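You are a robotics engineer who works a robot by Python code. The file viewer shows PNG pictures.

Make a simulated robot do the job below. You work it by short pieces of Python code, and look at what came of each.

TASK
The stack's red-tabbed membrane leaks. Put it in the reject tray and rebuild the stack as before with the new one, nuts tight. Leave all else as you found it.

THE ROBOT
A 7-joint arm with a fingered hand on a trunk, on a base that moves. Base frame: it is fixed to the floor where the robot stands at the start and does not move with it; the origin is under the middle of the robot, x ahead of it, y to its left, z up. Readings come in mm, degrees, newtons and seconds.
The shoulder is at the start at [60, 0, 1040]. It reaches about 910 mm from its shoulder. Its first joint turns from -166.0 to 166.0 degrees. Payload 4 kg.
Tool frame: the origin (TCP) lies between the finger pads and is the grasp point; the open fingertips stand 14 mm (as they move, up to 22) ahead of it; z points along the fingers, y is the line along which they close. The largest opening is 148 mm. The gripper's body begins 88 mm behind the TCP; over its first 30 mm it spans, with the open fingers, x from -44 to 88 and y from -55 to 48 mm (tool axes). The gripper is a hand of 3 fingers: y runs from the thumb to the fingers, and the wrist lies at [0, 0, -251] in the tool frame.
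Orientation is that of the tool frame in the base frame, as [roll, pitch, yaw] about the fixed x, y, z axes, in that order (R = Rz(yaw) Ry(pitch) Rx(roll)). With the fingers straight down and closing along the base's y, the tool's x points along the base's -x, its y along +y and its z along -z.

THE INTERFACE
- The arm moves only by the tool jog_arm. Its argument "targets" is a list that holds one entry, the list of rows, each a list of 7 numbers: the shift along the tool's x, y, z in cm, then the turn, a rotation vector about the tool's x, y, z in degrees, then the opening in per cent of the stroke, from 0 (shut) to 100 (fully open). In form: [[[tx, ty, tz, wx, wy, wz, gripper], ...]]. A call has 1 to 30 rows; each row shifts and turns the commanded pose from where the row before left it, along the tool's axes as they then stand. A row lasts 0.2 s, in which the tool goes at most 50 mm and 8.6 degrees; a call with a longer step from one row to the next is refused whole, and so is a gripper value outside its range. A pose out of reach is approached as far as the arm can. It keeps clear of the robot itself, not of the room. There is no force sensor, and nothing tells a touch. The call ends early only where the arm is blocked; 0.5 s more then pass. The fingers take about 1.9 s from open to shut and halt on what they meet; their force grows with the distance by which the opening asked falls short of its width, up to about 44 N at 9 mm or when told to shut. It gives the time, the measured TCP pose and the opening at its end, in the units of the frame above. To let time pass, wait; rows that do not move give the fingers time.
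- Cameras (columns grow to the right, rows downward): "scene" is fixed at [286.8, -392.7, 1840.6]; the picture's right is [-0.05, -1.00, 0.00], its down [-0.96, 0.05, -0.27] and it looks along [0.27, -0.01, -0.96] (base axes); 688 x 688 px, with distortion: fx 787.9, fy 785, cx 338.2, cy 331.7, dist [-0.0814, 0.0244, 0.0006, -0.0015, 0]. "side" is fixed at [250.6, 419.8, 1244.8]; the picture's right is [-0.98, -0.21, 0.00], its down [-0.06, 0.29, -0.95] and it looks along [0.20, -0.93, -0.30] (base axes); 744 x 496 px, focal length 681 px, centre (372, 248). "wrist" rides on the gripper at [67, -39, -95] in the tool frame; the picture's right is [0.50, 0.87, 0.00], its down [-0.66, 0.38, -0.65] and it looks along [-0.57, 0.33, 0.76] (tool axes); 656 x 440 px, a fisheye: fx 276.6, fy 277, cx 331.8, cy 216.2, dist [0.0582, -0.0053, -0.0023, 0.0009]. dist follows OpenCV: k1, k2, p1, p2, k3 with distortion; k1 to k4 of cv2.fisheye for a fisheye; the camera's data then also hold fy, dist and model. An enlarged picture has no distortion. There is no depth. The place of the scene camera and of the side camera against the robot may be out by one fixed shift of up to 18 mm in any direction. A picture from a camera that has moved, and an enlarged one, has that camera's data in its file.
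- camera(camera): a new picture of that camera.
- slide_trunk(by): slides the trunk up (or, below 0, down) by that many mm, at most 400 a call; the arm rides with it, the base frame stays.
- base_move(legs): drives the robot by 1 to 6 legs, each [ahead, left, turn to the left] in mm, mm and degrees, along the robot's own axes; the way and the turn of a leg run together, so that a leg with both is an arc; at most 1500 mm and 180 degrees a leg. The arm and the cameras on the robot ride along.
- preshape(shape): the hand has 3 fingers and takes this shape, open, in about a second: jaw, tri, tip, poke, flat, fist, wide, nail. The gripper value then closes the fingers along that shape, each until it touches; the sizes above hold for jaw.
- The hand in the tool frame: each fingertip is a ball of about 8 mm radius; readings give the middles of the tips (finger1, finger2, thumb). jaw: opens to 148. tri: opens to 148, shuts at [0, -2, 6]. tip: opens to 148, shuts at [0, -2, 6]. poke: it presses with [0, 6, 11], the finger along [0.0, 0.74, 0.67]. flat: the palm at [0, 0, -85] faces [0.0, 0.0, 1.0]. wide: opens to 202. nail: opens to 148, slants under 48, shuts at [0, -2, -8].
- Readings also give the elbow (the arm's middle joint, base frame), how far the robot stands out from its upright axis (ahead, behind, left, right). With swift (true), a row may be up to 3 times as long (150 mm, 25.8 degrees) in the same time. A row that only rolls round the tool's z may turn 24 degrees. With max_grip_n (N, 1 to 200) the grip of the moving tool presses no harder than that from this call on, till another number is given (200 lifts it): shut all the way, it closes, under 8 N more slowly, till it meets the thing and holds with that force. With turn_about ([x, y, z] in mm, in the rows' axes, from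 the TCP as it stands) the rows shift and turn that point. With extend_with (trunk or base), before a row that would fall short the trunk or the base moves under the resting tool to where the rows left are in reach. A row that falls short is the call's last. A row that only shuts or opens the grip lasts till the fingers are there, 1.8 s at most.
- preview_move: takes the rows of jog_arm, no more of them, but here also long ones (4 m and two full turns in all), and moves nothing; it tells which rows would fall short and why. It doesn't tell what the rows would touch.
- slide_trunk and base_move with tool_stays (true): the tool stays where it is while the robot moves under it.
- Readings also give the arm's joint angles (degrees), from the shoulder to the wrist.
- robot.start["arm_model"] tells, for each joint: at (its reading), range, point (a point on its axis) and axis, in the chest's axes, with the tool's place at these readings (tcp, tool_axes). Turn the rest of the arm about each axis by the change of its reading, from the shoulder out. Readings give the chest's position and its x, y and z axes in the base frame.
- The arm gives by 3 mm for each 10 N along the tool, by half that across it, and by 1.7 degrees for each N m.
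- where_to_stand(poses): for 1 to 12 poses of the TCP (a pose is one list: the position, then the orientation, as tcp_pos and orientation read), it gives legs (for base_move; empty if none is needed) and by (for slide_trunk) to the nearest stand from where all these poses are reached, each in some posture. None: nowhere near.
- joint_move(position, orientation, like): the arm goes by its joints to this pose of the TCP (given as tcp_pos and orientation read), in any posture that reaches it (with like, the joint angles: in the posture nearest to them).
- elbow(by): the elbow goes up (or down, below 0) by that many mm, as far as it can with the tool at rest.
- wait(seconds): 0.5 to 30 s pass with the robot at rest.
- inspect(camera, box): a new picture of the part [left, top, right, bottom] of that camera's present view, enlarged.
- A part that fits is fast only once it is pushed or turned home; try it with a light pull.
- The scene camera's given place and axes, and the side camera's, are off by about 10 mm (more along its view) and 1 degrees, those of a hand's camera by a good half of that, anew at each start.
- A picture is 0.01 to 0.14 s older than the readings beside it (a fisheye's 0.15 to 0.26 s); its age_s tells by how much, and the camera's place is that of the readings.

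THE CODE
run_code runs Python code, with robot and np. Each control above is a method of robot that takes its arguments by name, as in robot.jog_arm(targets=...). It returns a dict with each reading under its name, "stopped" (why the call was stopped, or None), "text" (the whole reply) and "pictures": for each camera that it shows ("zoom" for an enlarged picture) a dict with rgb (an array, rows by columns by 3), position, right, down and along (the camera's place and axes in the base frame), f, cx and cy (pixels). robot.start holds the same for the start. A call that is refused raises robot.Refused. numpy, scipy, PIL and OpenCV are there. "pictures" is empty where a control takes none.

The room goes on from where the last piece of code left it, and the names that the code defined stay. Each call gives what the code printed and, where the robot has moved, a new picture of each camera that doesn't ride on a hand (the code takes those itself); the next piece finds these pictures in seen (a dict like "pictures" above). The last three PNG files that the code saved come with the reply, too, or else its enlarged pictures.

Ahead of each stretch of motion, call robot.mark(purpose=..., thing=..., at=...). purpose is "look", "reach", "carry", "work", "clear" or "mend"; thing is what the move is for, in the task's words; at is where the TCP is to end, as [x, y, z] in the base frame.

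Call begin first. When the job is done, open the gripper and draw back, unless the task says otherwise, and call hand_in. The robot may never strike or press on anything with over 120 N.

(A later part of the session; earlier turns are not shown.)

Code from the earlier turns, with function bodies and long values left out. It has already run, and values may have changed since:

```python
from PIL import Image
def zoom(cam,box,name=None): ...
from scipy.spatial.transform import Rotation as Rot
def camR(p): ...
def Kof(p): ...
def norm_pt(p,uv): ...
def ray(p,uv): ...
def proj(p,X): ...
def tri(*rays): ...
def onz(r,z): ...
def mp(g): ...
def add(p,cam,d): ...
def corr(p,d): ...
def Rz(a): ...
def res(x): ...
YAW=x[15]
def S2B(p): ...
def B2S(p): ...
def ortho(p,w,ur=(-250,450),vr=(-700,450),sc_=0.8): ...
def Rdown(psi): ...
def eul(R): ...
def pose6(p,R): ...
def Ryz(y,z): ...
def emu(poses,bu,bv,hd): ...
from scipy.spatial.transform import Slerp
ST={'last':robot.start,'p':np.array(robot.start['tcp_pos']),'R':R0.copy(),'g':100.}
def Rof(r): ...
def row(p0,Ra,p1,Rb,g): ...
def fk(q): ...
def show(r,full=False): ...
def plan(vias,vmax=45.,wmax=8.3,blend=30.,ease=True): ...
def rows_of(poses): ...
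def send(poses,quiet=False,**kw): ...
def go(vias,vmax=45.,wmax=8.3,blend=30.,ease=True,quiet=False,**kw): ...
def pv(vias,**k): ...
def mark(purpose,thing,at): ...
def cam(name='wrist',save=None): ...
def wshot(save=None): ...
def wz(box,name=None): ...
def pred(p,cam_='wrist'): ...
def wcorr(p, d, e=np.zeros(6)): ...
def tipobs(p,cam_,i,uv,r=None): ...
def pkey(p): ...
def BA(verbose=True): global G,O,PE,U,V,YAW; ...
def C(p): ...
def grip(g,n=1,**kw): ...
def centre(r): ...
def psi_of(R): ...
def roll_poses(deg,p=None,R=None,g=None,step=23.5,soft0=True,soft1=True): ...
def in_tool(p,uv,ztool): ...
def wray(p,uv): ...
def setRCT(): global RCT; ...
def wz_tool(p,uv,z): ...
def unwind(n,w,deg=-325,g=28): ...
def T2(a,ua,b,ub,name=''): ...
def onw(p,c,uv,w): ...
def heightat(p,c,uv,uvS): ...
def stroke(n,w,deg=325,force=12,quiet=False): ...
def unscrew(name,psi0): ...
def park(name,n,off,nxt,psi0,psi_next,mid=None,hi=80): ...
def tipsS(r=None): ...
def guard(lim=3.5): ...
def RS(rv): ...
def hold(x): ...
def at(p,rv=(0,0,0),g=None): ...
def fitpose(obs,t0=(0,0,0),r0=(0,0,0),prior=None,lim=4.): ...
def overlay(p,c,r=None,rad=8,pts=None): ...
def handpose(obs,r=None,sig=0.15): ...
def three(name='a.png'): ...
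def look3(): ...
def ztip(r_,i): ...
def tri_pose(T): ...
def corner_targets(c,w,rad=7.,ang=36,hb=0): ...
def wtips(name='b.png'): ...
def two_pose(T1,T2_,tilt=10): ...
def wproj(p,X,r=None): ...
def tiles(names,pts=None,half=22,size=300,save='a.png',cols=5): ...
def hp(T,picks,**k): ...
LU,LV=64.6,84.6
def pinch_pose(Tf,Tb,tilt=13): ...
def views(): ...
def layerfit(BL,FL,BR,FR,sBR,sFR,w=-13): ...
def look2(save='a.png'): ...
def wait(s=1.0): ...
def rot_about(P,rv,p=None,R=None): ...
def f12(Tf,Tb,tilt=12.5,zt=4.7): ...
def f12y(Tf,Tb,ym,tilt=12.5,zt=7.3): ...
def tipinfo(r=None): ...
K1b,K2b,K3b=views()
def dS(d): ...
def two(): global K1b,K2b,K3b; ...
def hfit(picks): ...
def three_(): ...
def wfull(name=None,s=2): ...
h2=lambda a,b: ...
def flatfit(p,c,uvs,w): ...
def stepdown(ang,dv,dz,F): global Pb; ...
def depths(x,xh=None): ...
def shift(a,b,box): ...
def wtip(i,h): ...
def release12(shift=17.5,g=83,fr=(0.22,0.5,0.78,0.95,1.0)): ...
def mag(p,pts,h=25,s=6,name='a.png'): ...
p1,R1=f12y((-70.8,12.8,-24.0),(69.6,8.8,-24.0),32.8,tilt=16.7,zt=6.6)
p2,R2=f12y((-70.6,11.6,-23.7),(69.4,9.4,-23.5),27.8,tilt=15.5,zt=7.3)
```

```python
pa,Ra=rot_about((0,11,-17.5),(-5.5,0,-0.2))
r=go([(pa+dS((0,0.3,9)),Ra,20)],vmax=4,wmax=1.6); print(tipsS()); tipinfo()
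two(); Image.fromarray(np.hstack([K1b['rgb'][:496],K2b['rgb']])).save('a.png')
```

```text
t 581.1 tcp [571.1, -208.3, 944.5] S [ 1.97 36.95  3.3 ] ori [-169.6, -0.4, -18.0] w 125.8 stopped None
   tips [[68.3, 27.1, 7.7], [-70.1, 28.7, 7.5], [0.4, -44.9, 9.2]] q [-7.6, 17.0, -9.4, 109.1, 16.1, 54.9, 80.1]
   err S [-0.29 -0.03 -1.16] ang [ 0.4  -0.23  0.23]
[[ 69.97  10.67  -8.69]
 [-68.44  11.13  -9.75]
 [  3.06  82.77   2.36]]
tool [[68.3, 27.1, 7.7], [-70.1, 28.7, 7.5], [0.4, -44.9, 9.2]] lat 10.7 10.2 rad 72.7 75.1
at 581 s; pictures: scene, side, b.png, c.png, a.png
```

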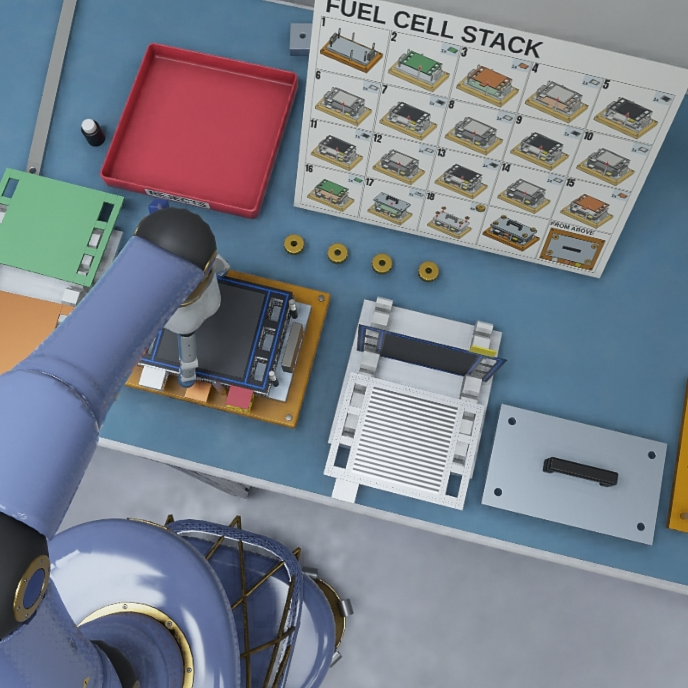

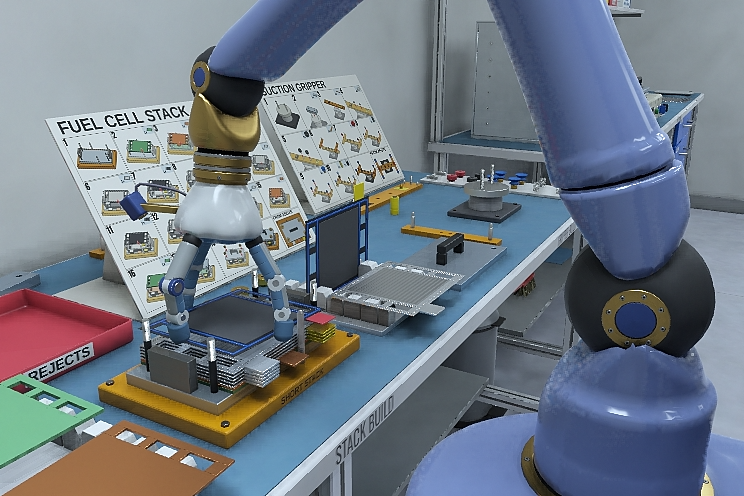

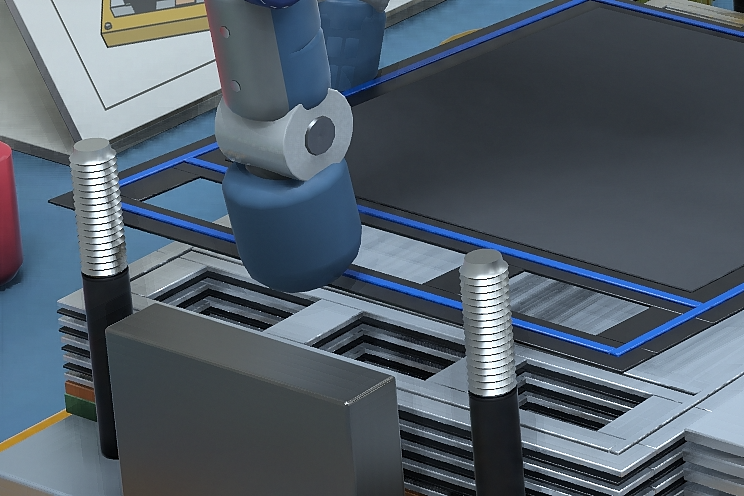

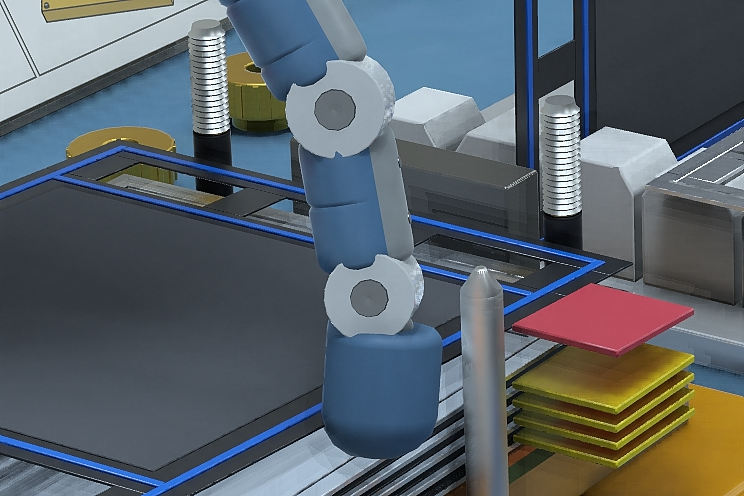

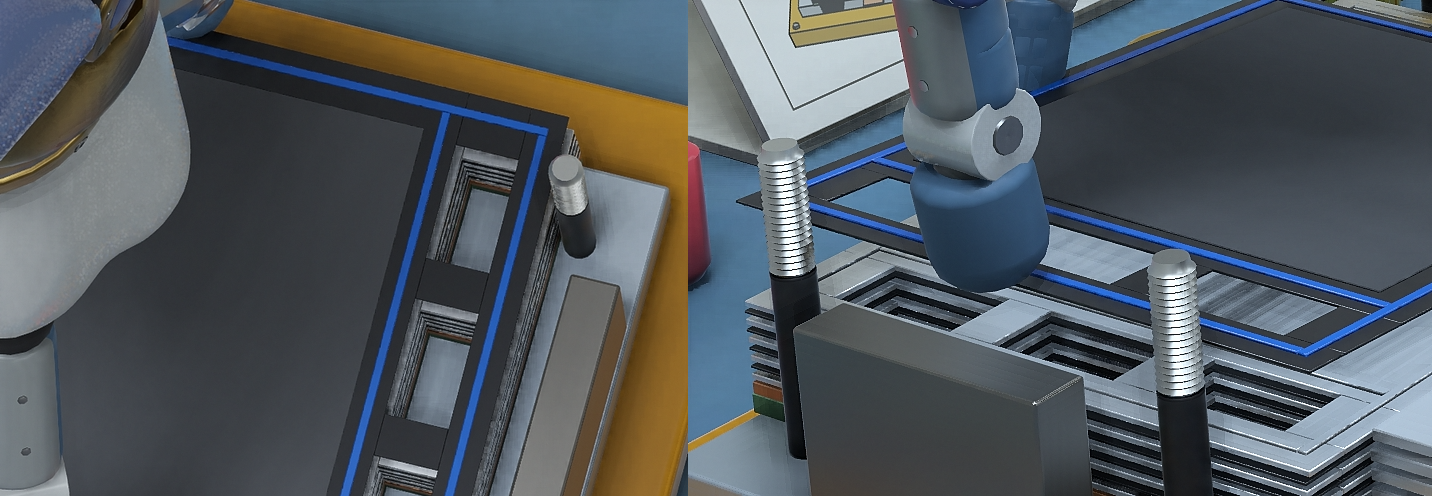

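```python
pk=[(49,201),(623,372),(121,140),(632,261),(569,117)]
mag([K2b,K2b,K3b,K3b,K1b],pk,name='c.png')
x=layerfit(*pk,None,w=-8); depths(x)
TR1=zoom('scene',[80,20,320,260],'a.png'); TR2=zoom('side',[0,265,165,375+15],'b.png')
```

```text
pose [ -1.23  -0.06 -10.67   3.95  -0.77   1.15] rms px 0.8832394069103312
tips in plate frame [[71.4, 9.4, 0.3], [-67.0, 12.6, 1.0], [6.1, 83.4, 7.2]]
corners w [-3.9, -15.6, -17.4, -5.8]
at 581 s; pictures: c.png, a.png, b.png
```

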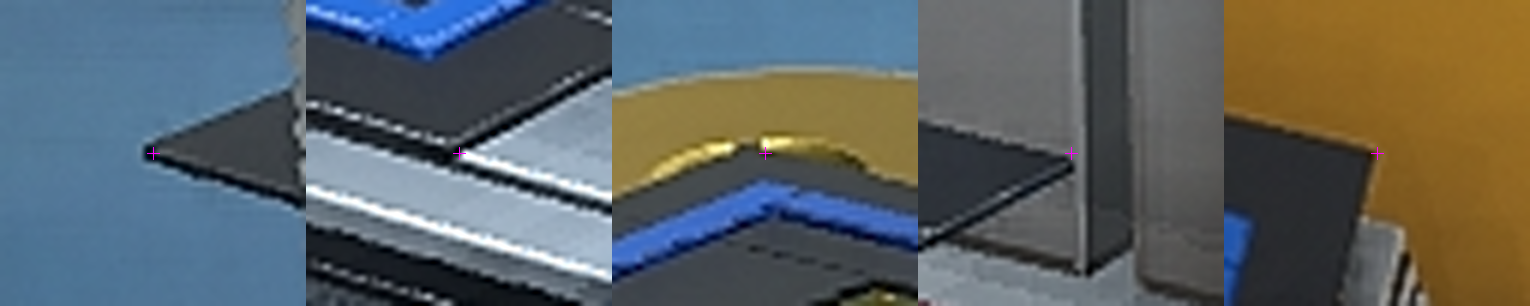

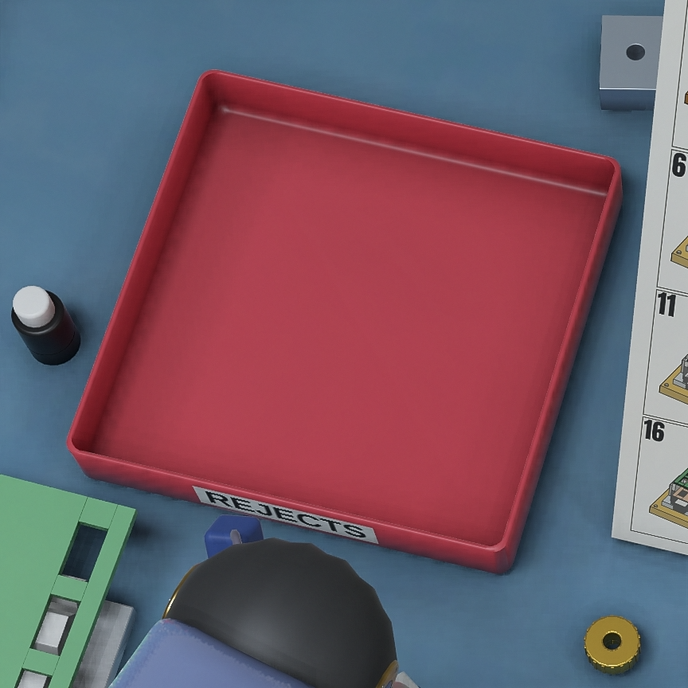

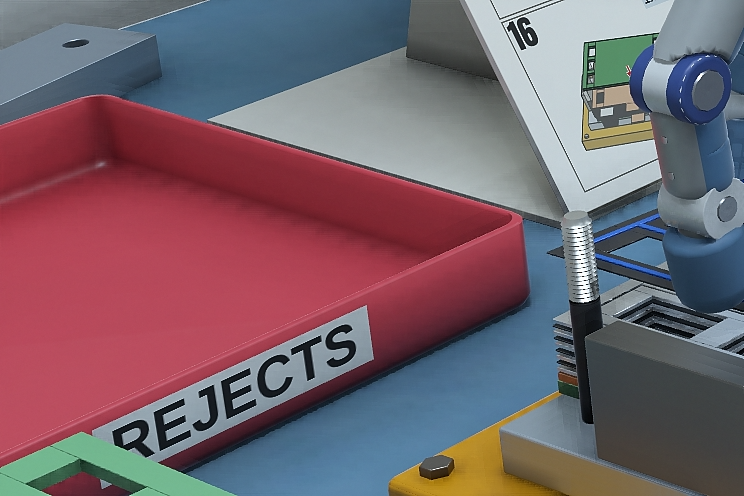

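```python
x=layerfit((48,200.5),(621.5,370.5),(120,138.5),(632,262.5),(568.5,117),None,w=-8); depths(x); hold(x)
for uv in [(203,67),(624,160),(505,552),(64,443)]: print(onw(TR1,'scene',uv,-51))
T2(TR1,(503,549),TR2,(519,215),'rimFR'); T2(TR1,(619,162),TR2,(100,96),'rimBR')
def tray_pose(c,yaw,tl):
    R_=Rot.from_rotvec(np.radians([0,0,yaw]))*Rot.from_rotvec(np.radians([tl,0,0]))
    return at(c,R_.as_rotvec(degrees=True),20)
for c,yaw,tl in [((272,105,-68),-85,6),((272,105,-65),-85,9),((272,105,-60),-85,12),((272,105,-57),-85,15)]:
    print(c,yaw,tl,pv([at((0,0,28),(0,0,0),20),tray_pose((c[0],c[1],10),yaw,tl),tray_pose(c,yaw,tl)])[:420],'\n')
```

```text
pose [ -1.2    0.12 -10.52   4.02  -0.83   1.12] rms px 0.5783135857605058
tips in plate frame [[71.4, 9.2, 0.1], [-67.0, 12.4, 0.9], [6.0, 83.2, 7.0]]
corners w [-3.6, -15.4, -17.4, -5.6]
[389.14 217.13 -51.  ]
[389.23  -1.85 -51.  ]
[171.98  -1.87 -51.  ]
[174.8  217.64 -51.  ]
rimFR [ 724.37 -294.34  890.37] S [173.79  -0.08 -50.83] [0.73 0.73]
rimBR [ 928.31 -357.26  889.8 ] S [387.21  -0.1  -51.4 ] [0.62 0.62]
(272, 105, -68) -85 6 would fall short: row 11, 12, 13 (row 11: joint 7 at its end (1 is at the shoulder); short by 4.0 mm and 1.0 degrees; no clear posture reaches the last pose from here; it does with the base 100.0 mm ahead and 0.0 to the left; it does with the tool turned by [-7.0, -29.0, 0.0] degrees about the base axes; with extend_with the robot looks for a place from which the rows are in reach)
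fingertips at the last pose, as now 

(272, 105, -65) -85 9 would fall short: row 12, 13 (row 12: joint 7 at its end (1 is at the shoulder); short by 14.0 mm and 4.0 degrees; no clear posture reaches the last pose from here; it does with the base 100.0 mm ahead and 0.0 to the left; it does with the tool turned by [-4.0, -15.0, 0.0] degrees about the base axes; with extend_with the robot looks for a place from which the rows are in reach)
fingertips at the last pose, as now be 

(272, 105, -60) -85 12 would fall short: row 13 (row 13: joint 7 at its end (1 is at the shoulder); short by 15.0 mm and 2.0 degrees; another posture of the arm reaches the last pose; with extend_with the robot looks for a place from which the rows are in reach)
fingertips at the last pose, as now bent (base frame): [[841.0, -294.0, 884.0], [874.0, -159.0, 886.0], [924.0, -246.0, 906.0]] 

(272, 105, -57) -85 15 every row is in reach
fingertips at the last pose, as now bent (base frame): [[841.0, -294.0, 887.0], [873.0, -159.0, 889.0], [923.0, -245.0, 913.0]]
at 581 s; pictures: scene, side
```

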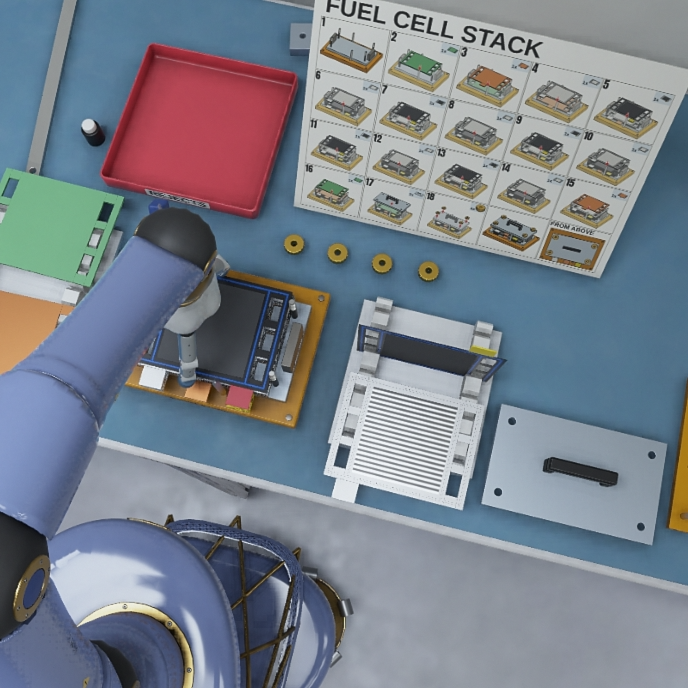

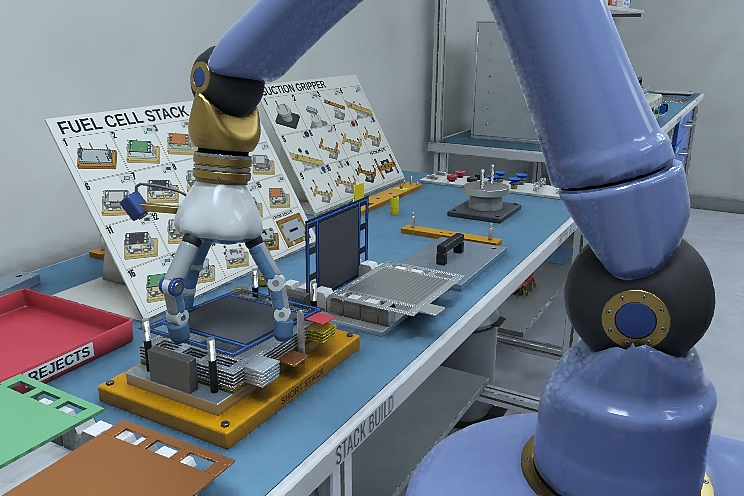

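```python
for c,t in [((269,96,-60),7),((269,96,-59),8.5),((269,96,-58),10),((269,96,-57),12)]:
    print(c,t,pv([at((0,0,28),(0,0,0),20),at((c[0],c[1],0),(0,-t,0),20),at(c,(0,-t,0),20)])[:520],'\n')
```

```text
(269, 96, -60) 7 would fall short: row 8 (row 8: the arm is stretched; short by 25.0 mm and 1.0 degrees; no clear posture reaches the last pose from here; it does with the base 100.0 mm ahead and 0.0 to the left; it does with the tool turned by [-5.0, -14.0, -2.0] degrees about the base axes; with extend_with the robot looks for a place from which the rows are in reach)
fingertips at the last pose, as now bent (base frame): [[913.0, -243.0, 891.0], [782.0, -199.0, 875.0], [872.0, -153.0, 890.0]] 

(269, 96, -59) 8.5 would fall short: row 8 (row 8: the arm is stretched; short by 15.0 mm and 0.0 degrees; the last pose is in reach with the trunk moved by 50.0 mm; with extend_with the robot looks for a place from which the rows are in reach)
fingertips at the last pose, as now bent (base frame): [[912.0, -243.0, 893.0], [782.0, -199.0, 874.0], [872.0, -152.0, 891.0]] 

(269, 96, -58) 10 would fall short: row 8 (row 8: the arm is stretched; short by 4.0 mm and 0.0 degrees; another posture of the arm reaches the last pose; with extend_with the robot looks for a place from which the rows are in reach)
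fingertips at the last pose, as now bent (base frame): [[912.0, -243.0, 896.0], [782.0, -199.0, 873.0], [871.0, -152.0, 892.0]] 

(269, 96, -57) 12 every row is in reach
fingertips at the last pose, as now bent (base frame): [[911.0, -243.0, 900.0], [782.0, -199.0, 872.0], [871.0, -152.0, 893.0]]
at 581 s; pictures: scene, side
```

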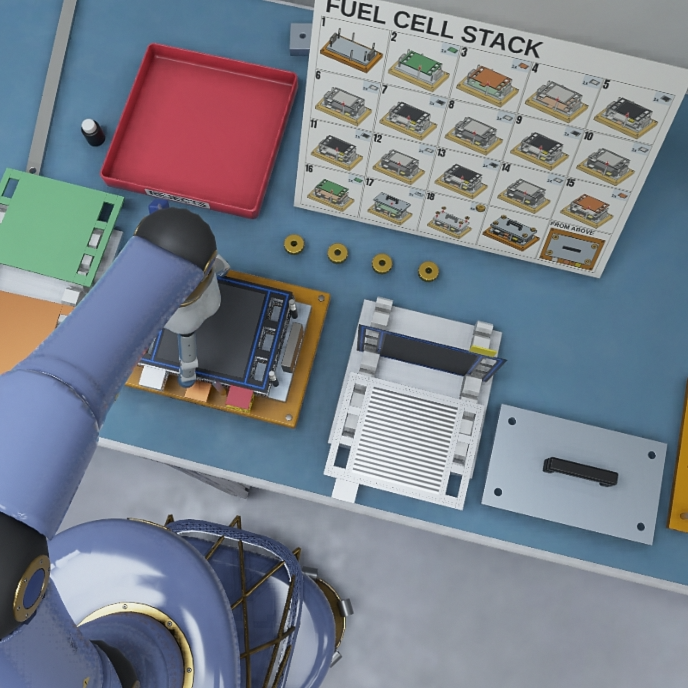

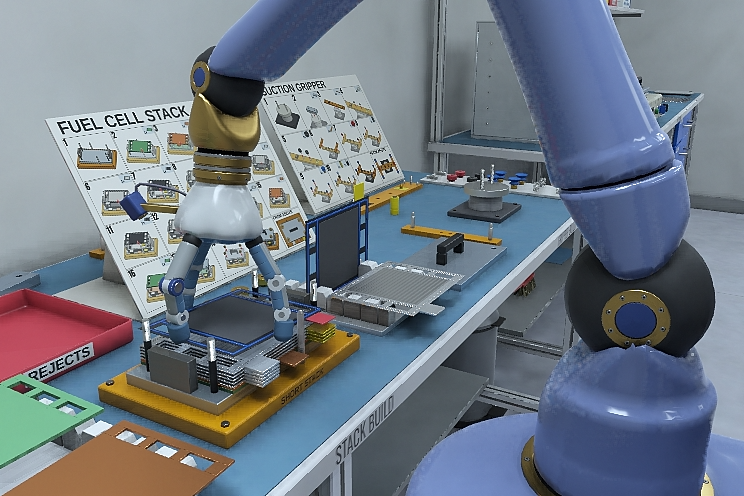

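```python
r=go([at((-0.9,0,3),(3.2,-0.4,0.8),20),at((-0.9,0,30),(3,0,0.8),20)],vmax=7,wmax=1.5,blend=5); print(tipsS()); tipinfo()
K1c=zoom('scene',[130,230,330,430],'a.png'); K2c=zoom('side',[120,240,345,390],'b.png')
```

```text
t 583.2 tcp [571.8, -208.4, 985.8] S [ 2.67 37.07 44.6 ] ori [-171.1, 0.6, -18.3] w 44.1 stopped None
   tips [[27.7, 11.6, 5.3], [-30.8, 18.1, 4.3], [-0.6, -21.9, 4.4]] q [-9.0, 14.6, -10.1, 104.3, 13.0, 62.5, 84.2]
   err S [-0.3  -0.05  0.33] ang [-0.06 -0.03  0.23]
[[ 30.07  25.87  37.28]
 [-28.55  20.48  37.87]
 [  2.51  59.39  43.64]]
tool [[27.7, 11.6, 5.3], [-30.8, 18.1, 4.3], [-0.6, -21.9, 4.4]] lat 3.8 -0.3 rad 29.8 35.7
at 583 s; pictures: scene, side, a.png, b.png
```

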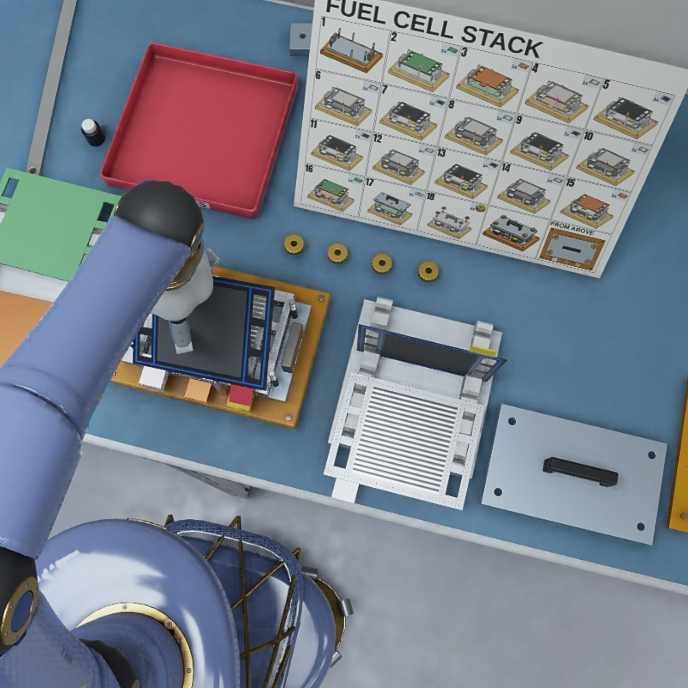

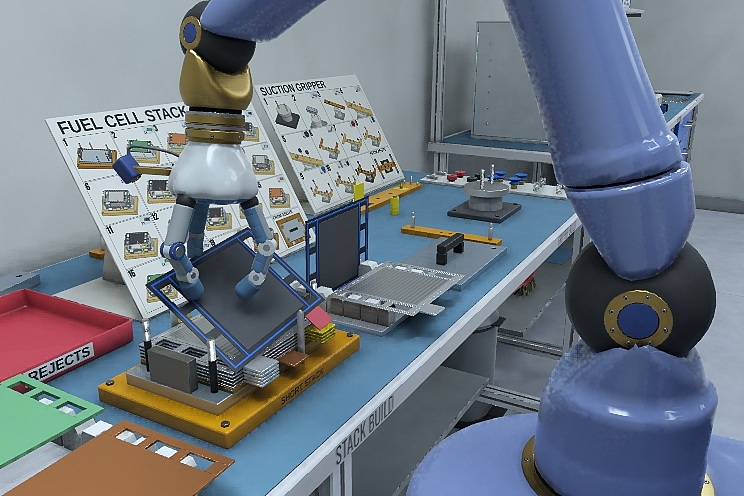

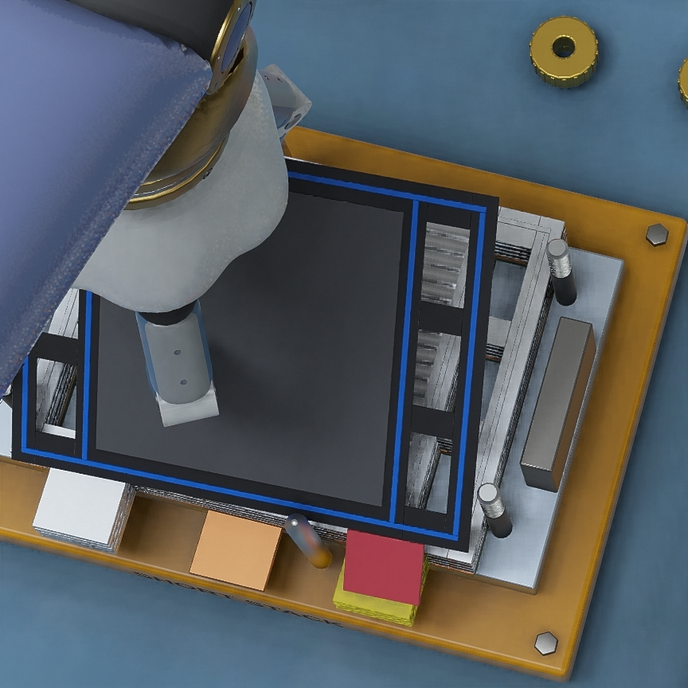

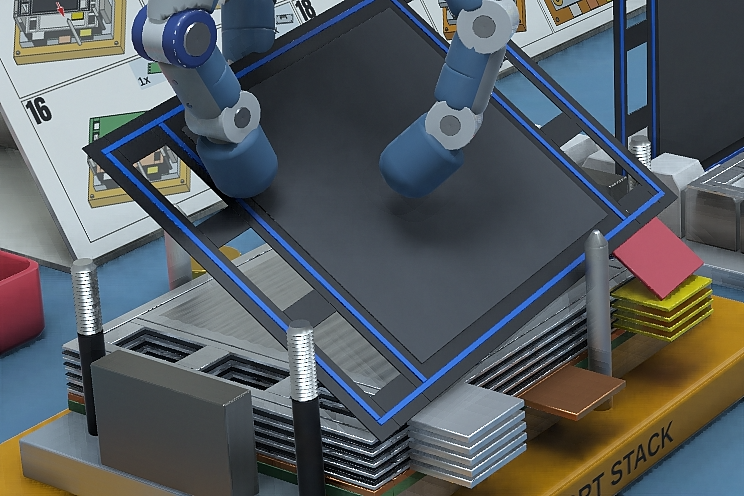

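```python
W=wfull('a.png'); K2c=zoom('side',[120,205,345,390],'b.png'); K1c=zoom('scene',[110,230,330,430],'c.png')
r=robot.camera(camera='scene'); print({k:v for k,v in r.items() if k not in ('pictures',)})
```

```text
{'stopped': None, 'text': 'taken', 'taken': ''}
at 583 s; pictures: a.png, b.png, c.png
```

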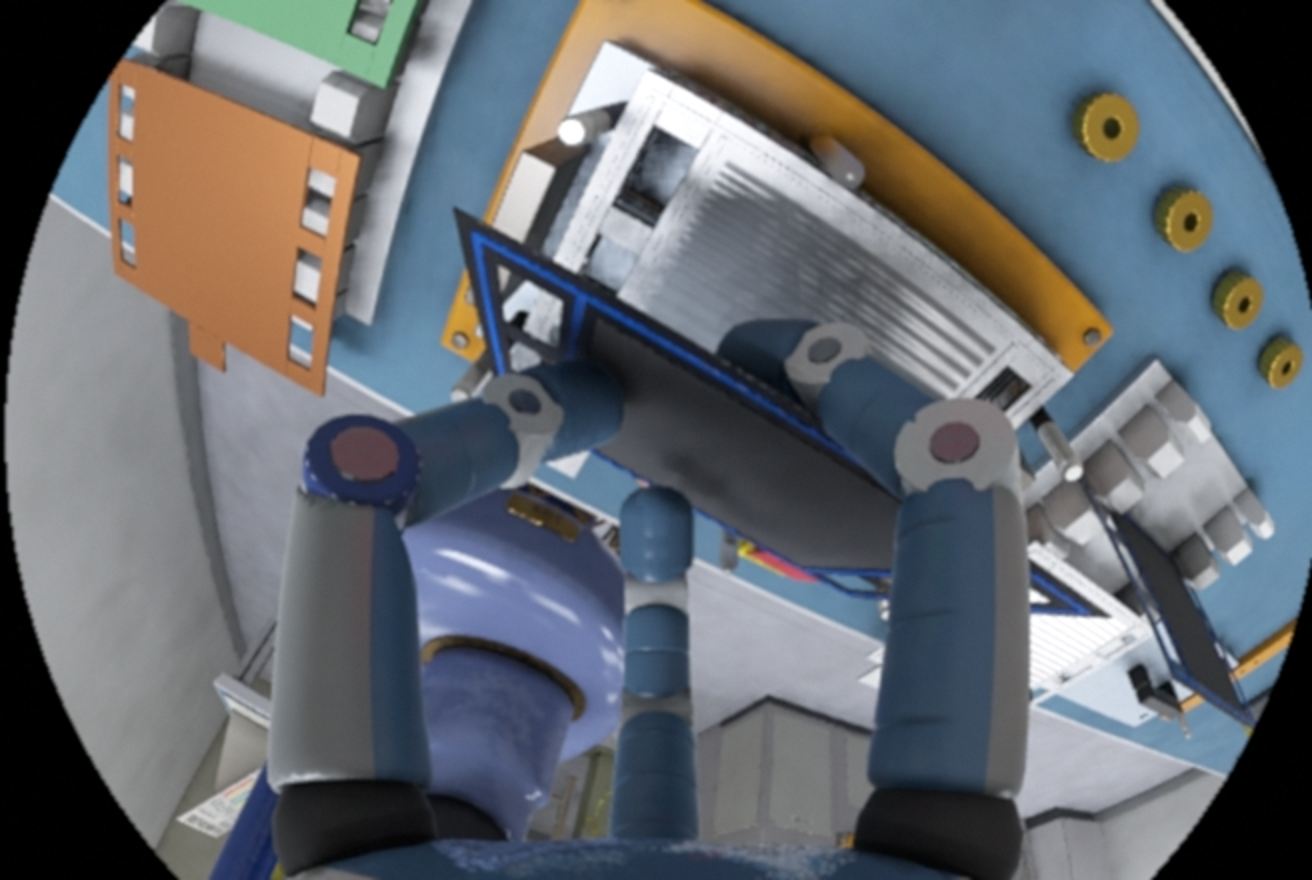

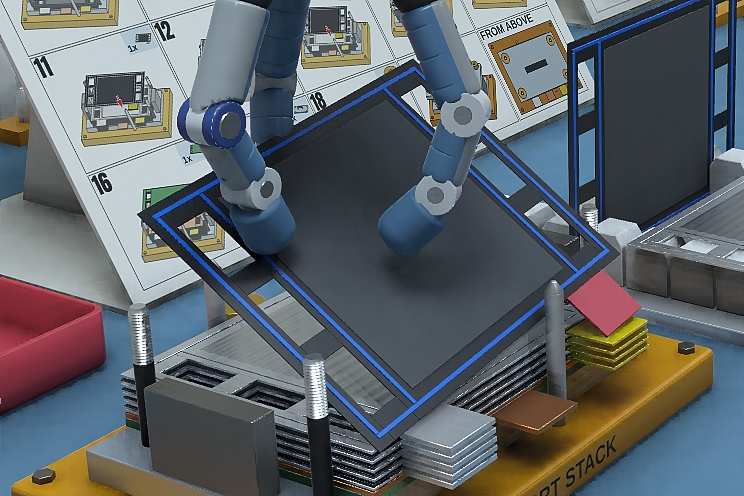

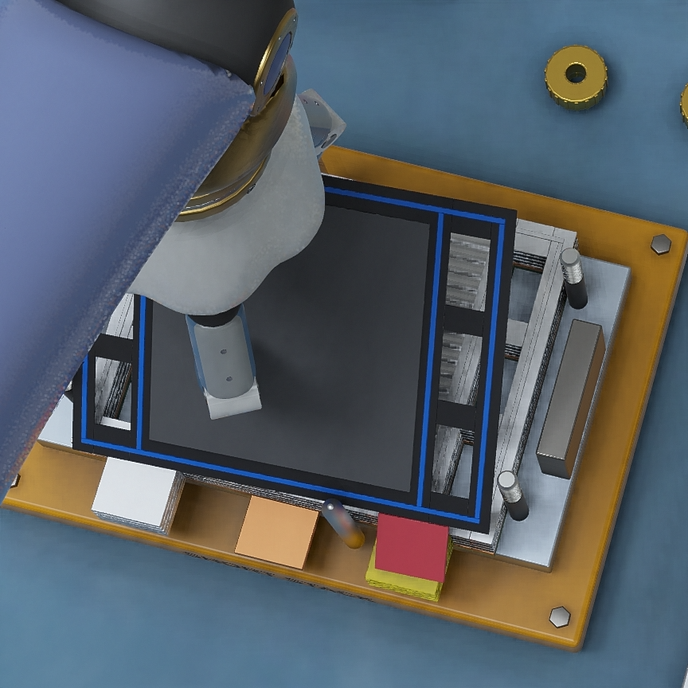

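```python
ob=[(K2c,'side',(LU,LV,0),(136,215)),(K2c,'side',(-LU,LV,0),(380,452)),(K2c,'side',(LU,-LV,0),(414,58)),(K2c,'side',(-LU,-LV,0),(622,253)),(K1c,'scene',(LU,-LV,0),(517,209)),(K1c,'scene',(-LU,-LV,0),(489,533)),(K1c,'scene',(-LU,LV,0),(72,449)),(W,'wrist',(LU,LV,0),h2(455,206))]
mag([o[0] for o in ob[:7]],[o[3] for o in ob[:7]],h=16,name='c.png')
x=fitpose(ob,t0=(0,0,20),r0=(0,-35,0)); depths(x)
Rp=Rot.from_rotvec(np.radians(x[3:])).as_matrix()
for n,m in dict(BL=(LU,LV,0),BR=(LU,-LV,0),FR=(-LU,-LV,0),FL=(-LU,LV,0),tabL=(-89,-41,0),tabR=(-89,-69,0)).items(): print(n,(x[:3]+Rp@m).round(1))
print(Rp.round(3))
for n,P in dict(pinF=(-69.5,-26.8,4.3),pinF0=(-69.5,-26.8,-8),sFL=(-44.9,89.4,12.2),sFL0=(-44.9,89.4,-5),sFR=(-44.9,-89.4,12.2)).items(): print(n,((np.array(P)-x[:3])@Rp).round(1))
```

```text
pose [-14.19   4.12  24.21  -5.62 -37.25   3.48] rms px 1.363237631678351
tips in plate frame [[44.9, 19.0, -14.9], [-1.8, 15.1, 20.7], [29.8, 52.3, 9.2]]
corners w [53.7, 72.4, -5.3, -23.9]
BL [35.  93.8 53.7]
BR [ 39.3 -74.3  72.4]
FR [-63.3 -85.6  -5.3]
FL [-67.7  82.5 -23.9]
tabL [-83.8 -44.4 -24.8]
tabR [-83.1 -72.2 -21.7]
[[ 0.79 -0.03 -0.61]
 [ 0.09  0.99  0.07]
 [ 0.6  -0.11  0.79]]
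pinF [-58.6 -27.1  15.6]
pinF0 [-66.  -25.8   5.8]
sFL [-24.2  86.8  15.3]
sFL0 [-34.5  88.7   1.7]
sFR [-39.8 -90.8   2.4]
at 583 s; pictures: c.png
```

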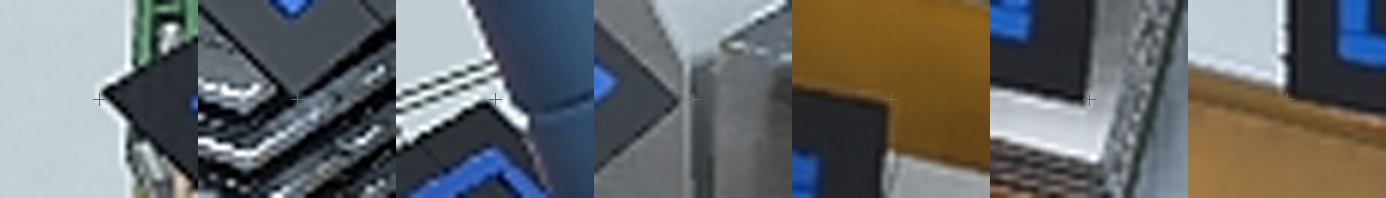

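```python
Rs=Rot.from_rotvec(np.radians([0,8,0])).as_matrix()@(Rz(YAW).T@ST['R'])
t1=np.array([41.3,23.8,7.0]); tip=np.array([57.8,9,15.5])
pT=tip-Rs@t1; print(pT,[ (pT+Rs@np.array(t)).round(1) for t in [(-41.3,23.8,7),(0,-47.7,7)]])
mark('mend','red-tabbed membrane',C(pT))
p0=ST['p'].copy(); R0=ST['R'].copy(); sl=Slerp([0,1],Rot.from_matrix([R0,Rz(YAW)@Rs]))
fr=[0.05,0.13,0.24,0.37,0.51,0.65,0.78,0.89,0.96,1.0]; gs=[25,29,33,37,42,42,42,42,42,42]
r=send([(p0+(C(pT)-p0)*f,sl(f).as_matrix(),g) for f,g in zip(fr,gs)]); print(tipsS()); tipinfo()
W=wfull('a.png'); K2c=zoom('side',[120,240,345,390],'b.png'); K1c=zoom('scene',[110,230,330,430],'c.png')
```

```text
[19.11 32.41 32.12] [array([-23.8,  11. ,  27.9]), array([20.3, 80.6, 32.5])]
t 585.4 tcp [587.7, -219.6, 973.3] S [21.16 31.05 32.1 ] ori [-171.4, 8.7, -18.6] w 84.2 stopped None
   tips [[44.3, 25.0, 6.1], [-44.6, 24.8, 6.5], [0.0, -49.9, 5.4]] q [-7.6, 23.9, -10.2, 93.4, 13.4, 72.3, 84.8]
   err S [-0.35 -1.06 -1.03] ang [-0.16  0.07 -0.03]
[[ 62.85   6.17  15.74]
 [-25.04   8.67  28.82]
 [ 22.76  81.17  34.19]]
tool [[44.3, 25.0, 6.1], [-44.6, 24.8, 6.5], [0.0, -49.9, 5.4]] lat 0.5 0.8 rad 50.9 51.0
at 586 s; pictures: scene, side, a.png, b.png, c.png
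```

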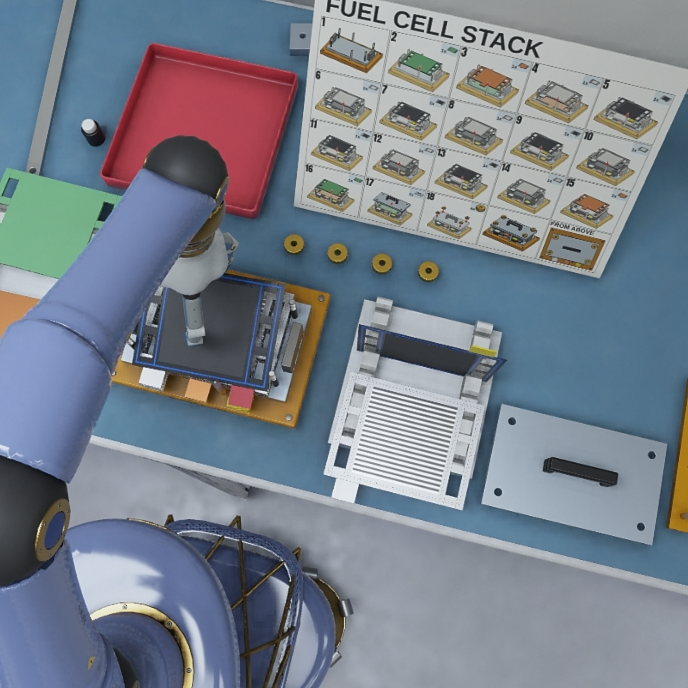

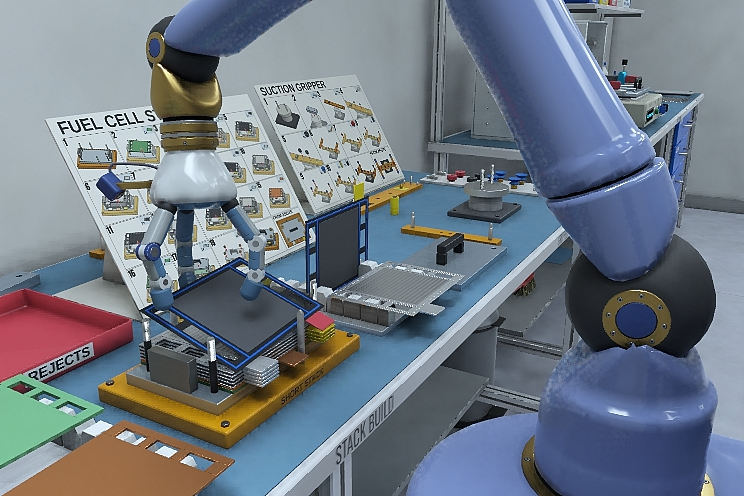

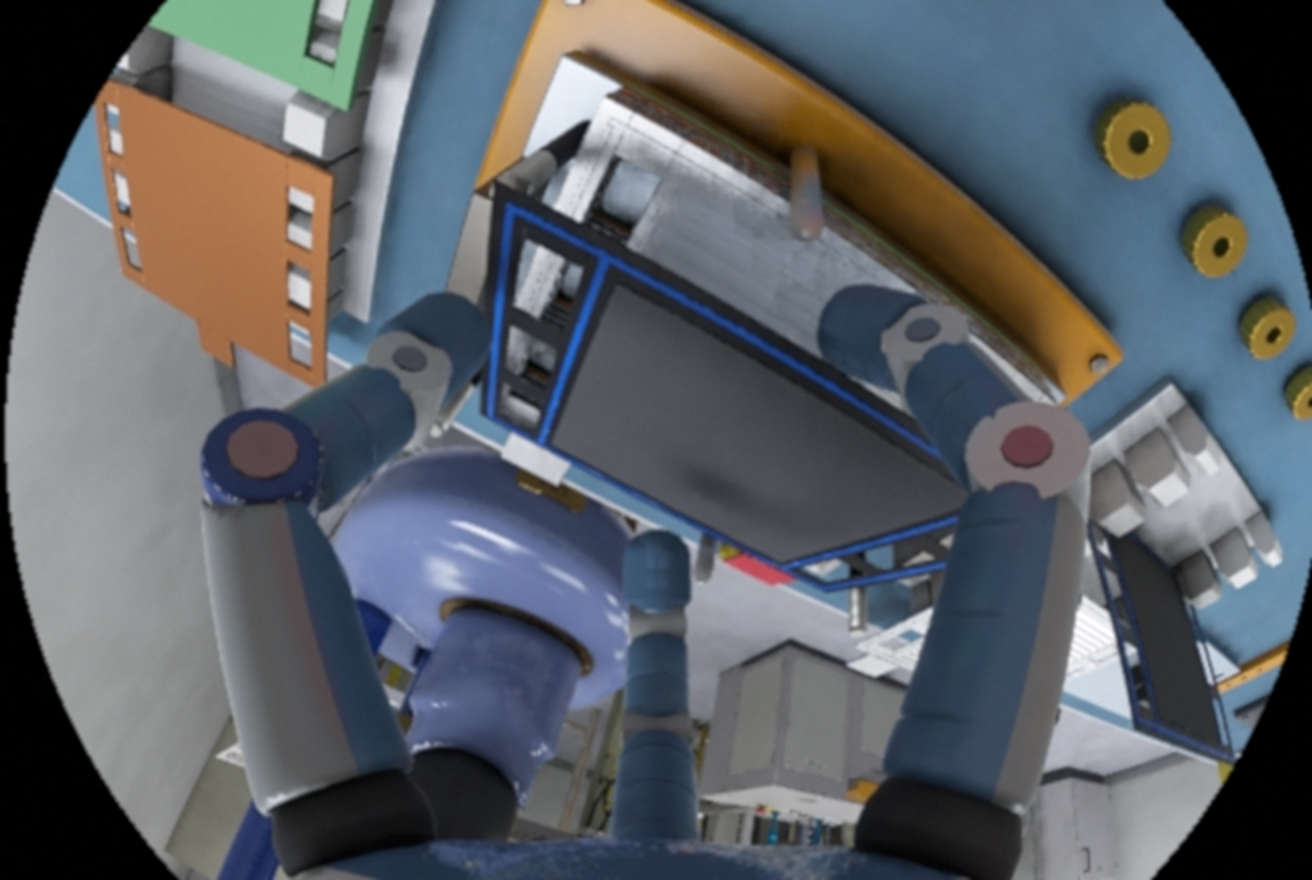

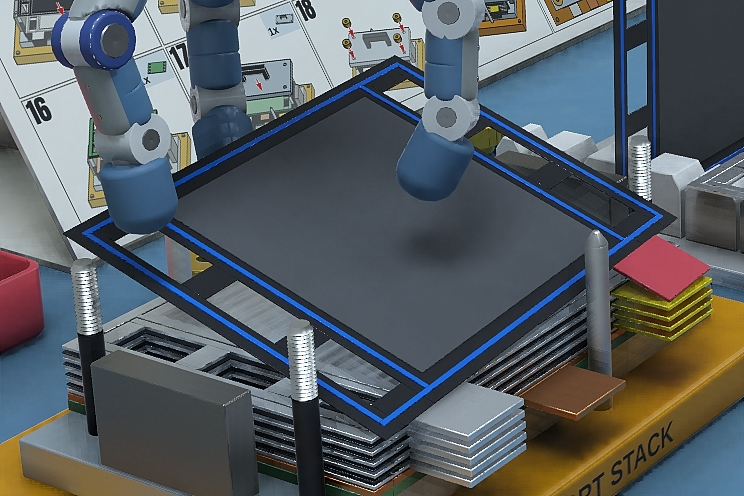

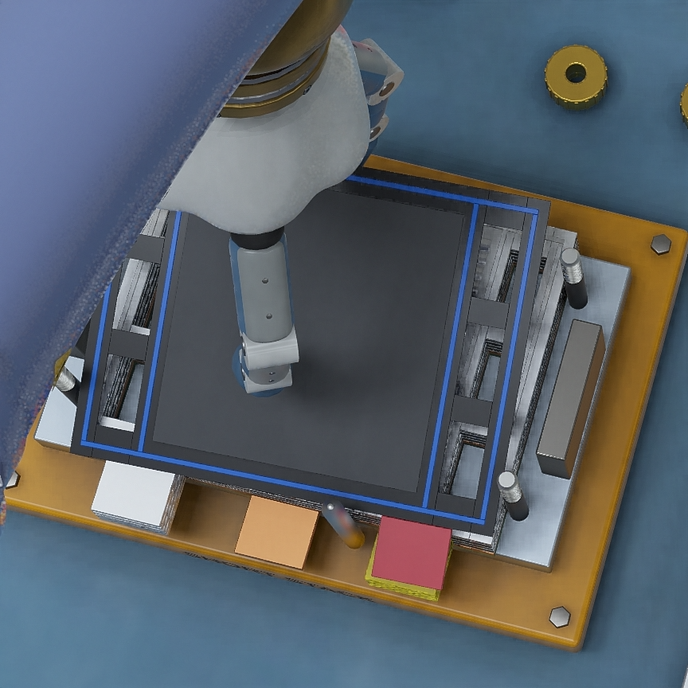

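```python
def redpose(ob,t0,r0):
    mag([o[0] for o in ob if o[1]!='wrist'],[o[3] for o in ob if o[1]!='wrist'],h=16,name='c.png')
    x=fitpose(ob,t0=t0,r0=r0); depths(x)
    Rp=Rot.from_rotvec(np.radians(x[3:])).as_matrix()
    for n,m in dict(BL=(LU,LV,0),BR=(LU,-LV,0),FR=(-LU,-LV,0),FL=(-LU,LV,0),tabL=(-89,-41,0),tabR=(-89,-69,0),F10=(-LU,10,0),B10=(LU,10,0)).items(): print(n,(x[:3]+Rp@m).round(1))
    for n,P in dict(pinF=(-69.5,-26.8,4.3),pinB=(69.5,26.8,4.3),sFL=(-44.9,89.4,12.2),sFR=(-44.9,-89.4,12.2),sBL=(44.9,89.4,12.2),sBR=(44.9,-89.4,12.2)).items(): print(n,'in plate frame',((np.array(P)-x[:3])@Rp).round(1))
    return x
ob=[(K2c,'side',(LU,LV,0),(64,233)),(K2c,'side',(-LU,LV,0),(385,439)),(K2c,'side',(LU,-LV,0),(396,55)),(K2c,'side',(-LU,-LV,0),(678,217)),(K1c,'scene',(LU,-LV,0),(549,201)),(K1c,'scene',(-LU,-LV,0),(492,534)),(K1c,'scene',(-LU,LV,0),(70,452)),(W,'wrist',(LU,LV,0),h2(494,180))]
x=redpose(ob,(0,0,5),(0,-20,0))
```

```text
pose [ -4.84   1.67   3.21  -2.74 -19.43   2.65] rms px 1.594268711951588
tips in plate frame [[68.2, 1.3, -10.6], [-10.2, 6.3, 31.1], [40.5, 76.6, 23.1]]
corners w [20.0, 29.2, -13.6, -22.8]
BL [52.9 89.5 20. ]
BR [ 59.2 -79.3  29.2]
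FR [-62.5 -86.2 -13.6]
FL [-68.8  82.6 -22.8]
tabL [-87.2 -44.  -24. ]
tabR [-86.1 -71.9 -22.5]
F10 [-66.1   8.2 -18.7]
B10 [55.6 15.1 24.1]
pinF in plate frame [-62.1 -26.1  21.5]
pinB in plate frame [ 71.7  22.3 -22.8]
sFL in plate frame [-30.1  88.5  25.3]
sFR in plate frame [-39.6 -89.9  18.3]
sBL in plate frame [54.5 85.2 -4.7]
sBR in plate frame [ 45.  -93.2 -11.7]
at 586 s; pictures: c.png
```

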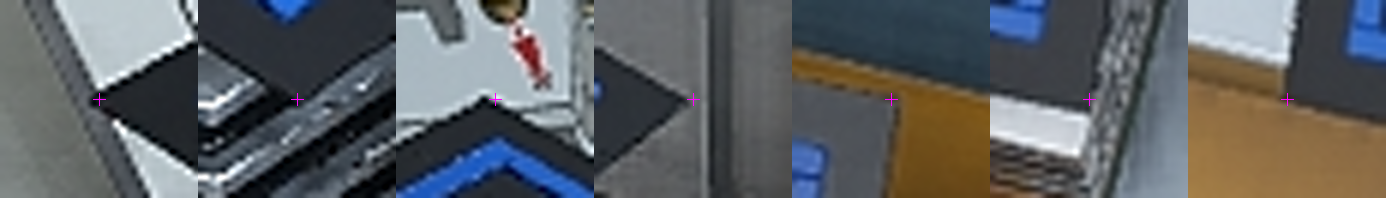

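```python
p0=ST['p'].copy()
r=go([(p0+dS((-0.3,-6.5,0)),None,42)],vmax=2.5); print(tipsS())
W=wfull('a.png'); K2c=zoom('side',[120,240,345,390],'b.png'); K1c=zoom('scene',[110,230,330,430],'c.png')
```

```text
t 587.0 tcp [585.0, -223.8, 972.8] S [19.82 26.24 31.6 ] ori [-171.4, 8.6, -18.6] w 84.3 stopped None
   tips [[44.3, 25.0, 6.1], [-44.6, 24.8, 6.5], [0.0, -49.9, 5.4]] q [-7.0, 23.8, -10.4, 93.6, 13.3, 72.2, 84.1]
   err S [-1.39  0.63 -1.53] ang [-0.16 -0.03 -0.03]
[[ 61.54   1.36  15.31]
 [-26.38   3.86  28.24]
 [ 21.41  76.36  33.7 ]]
at 587 s; pictures: scene, side, a.png, b.png, c.png
```

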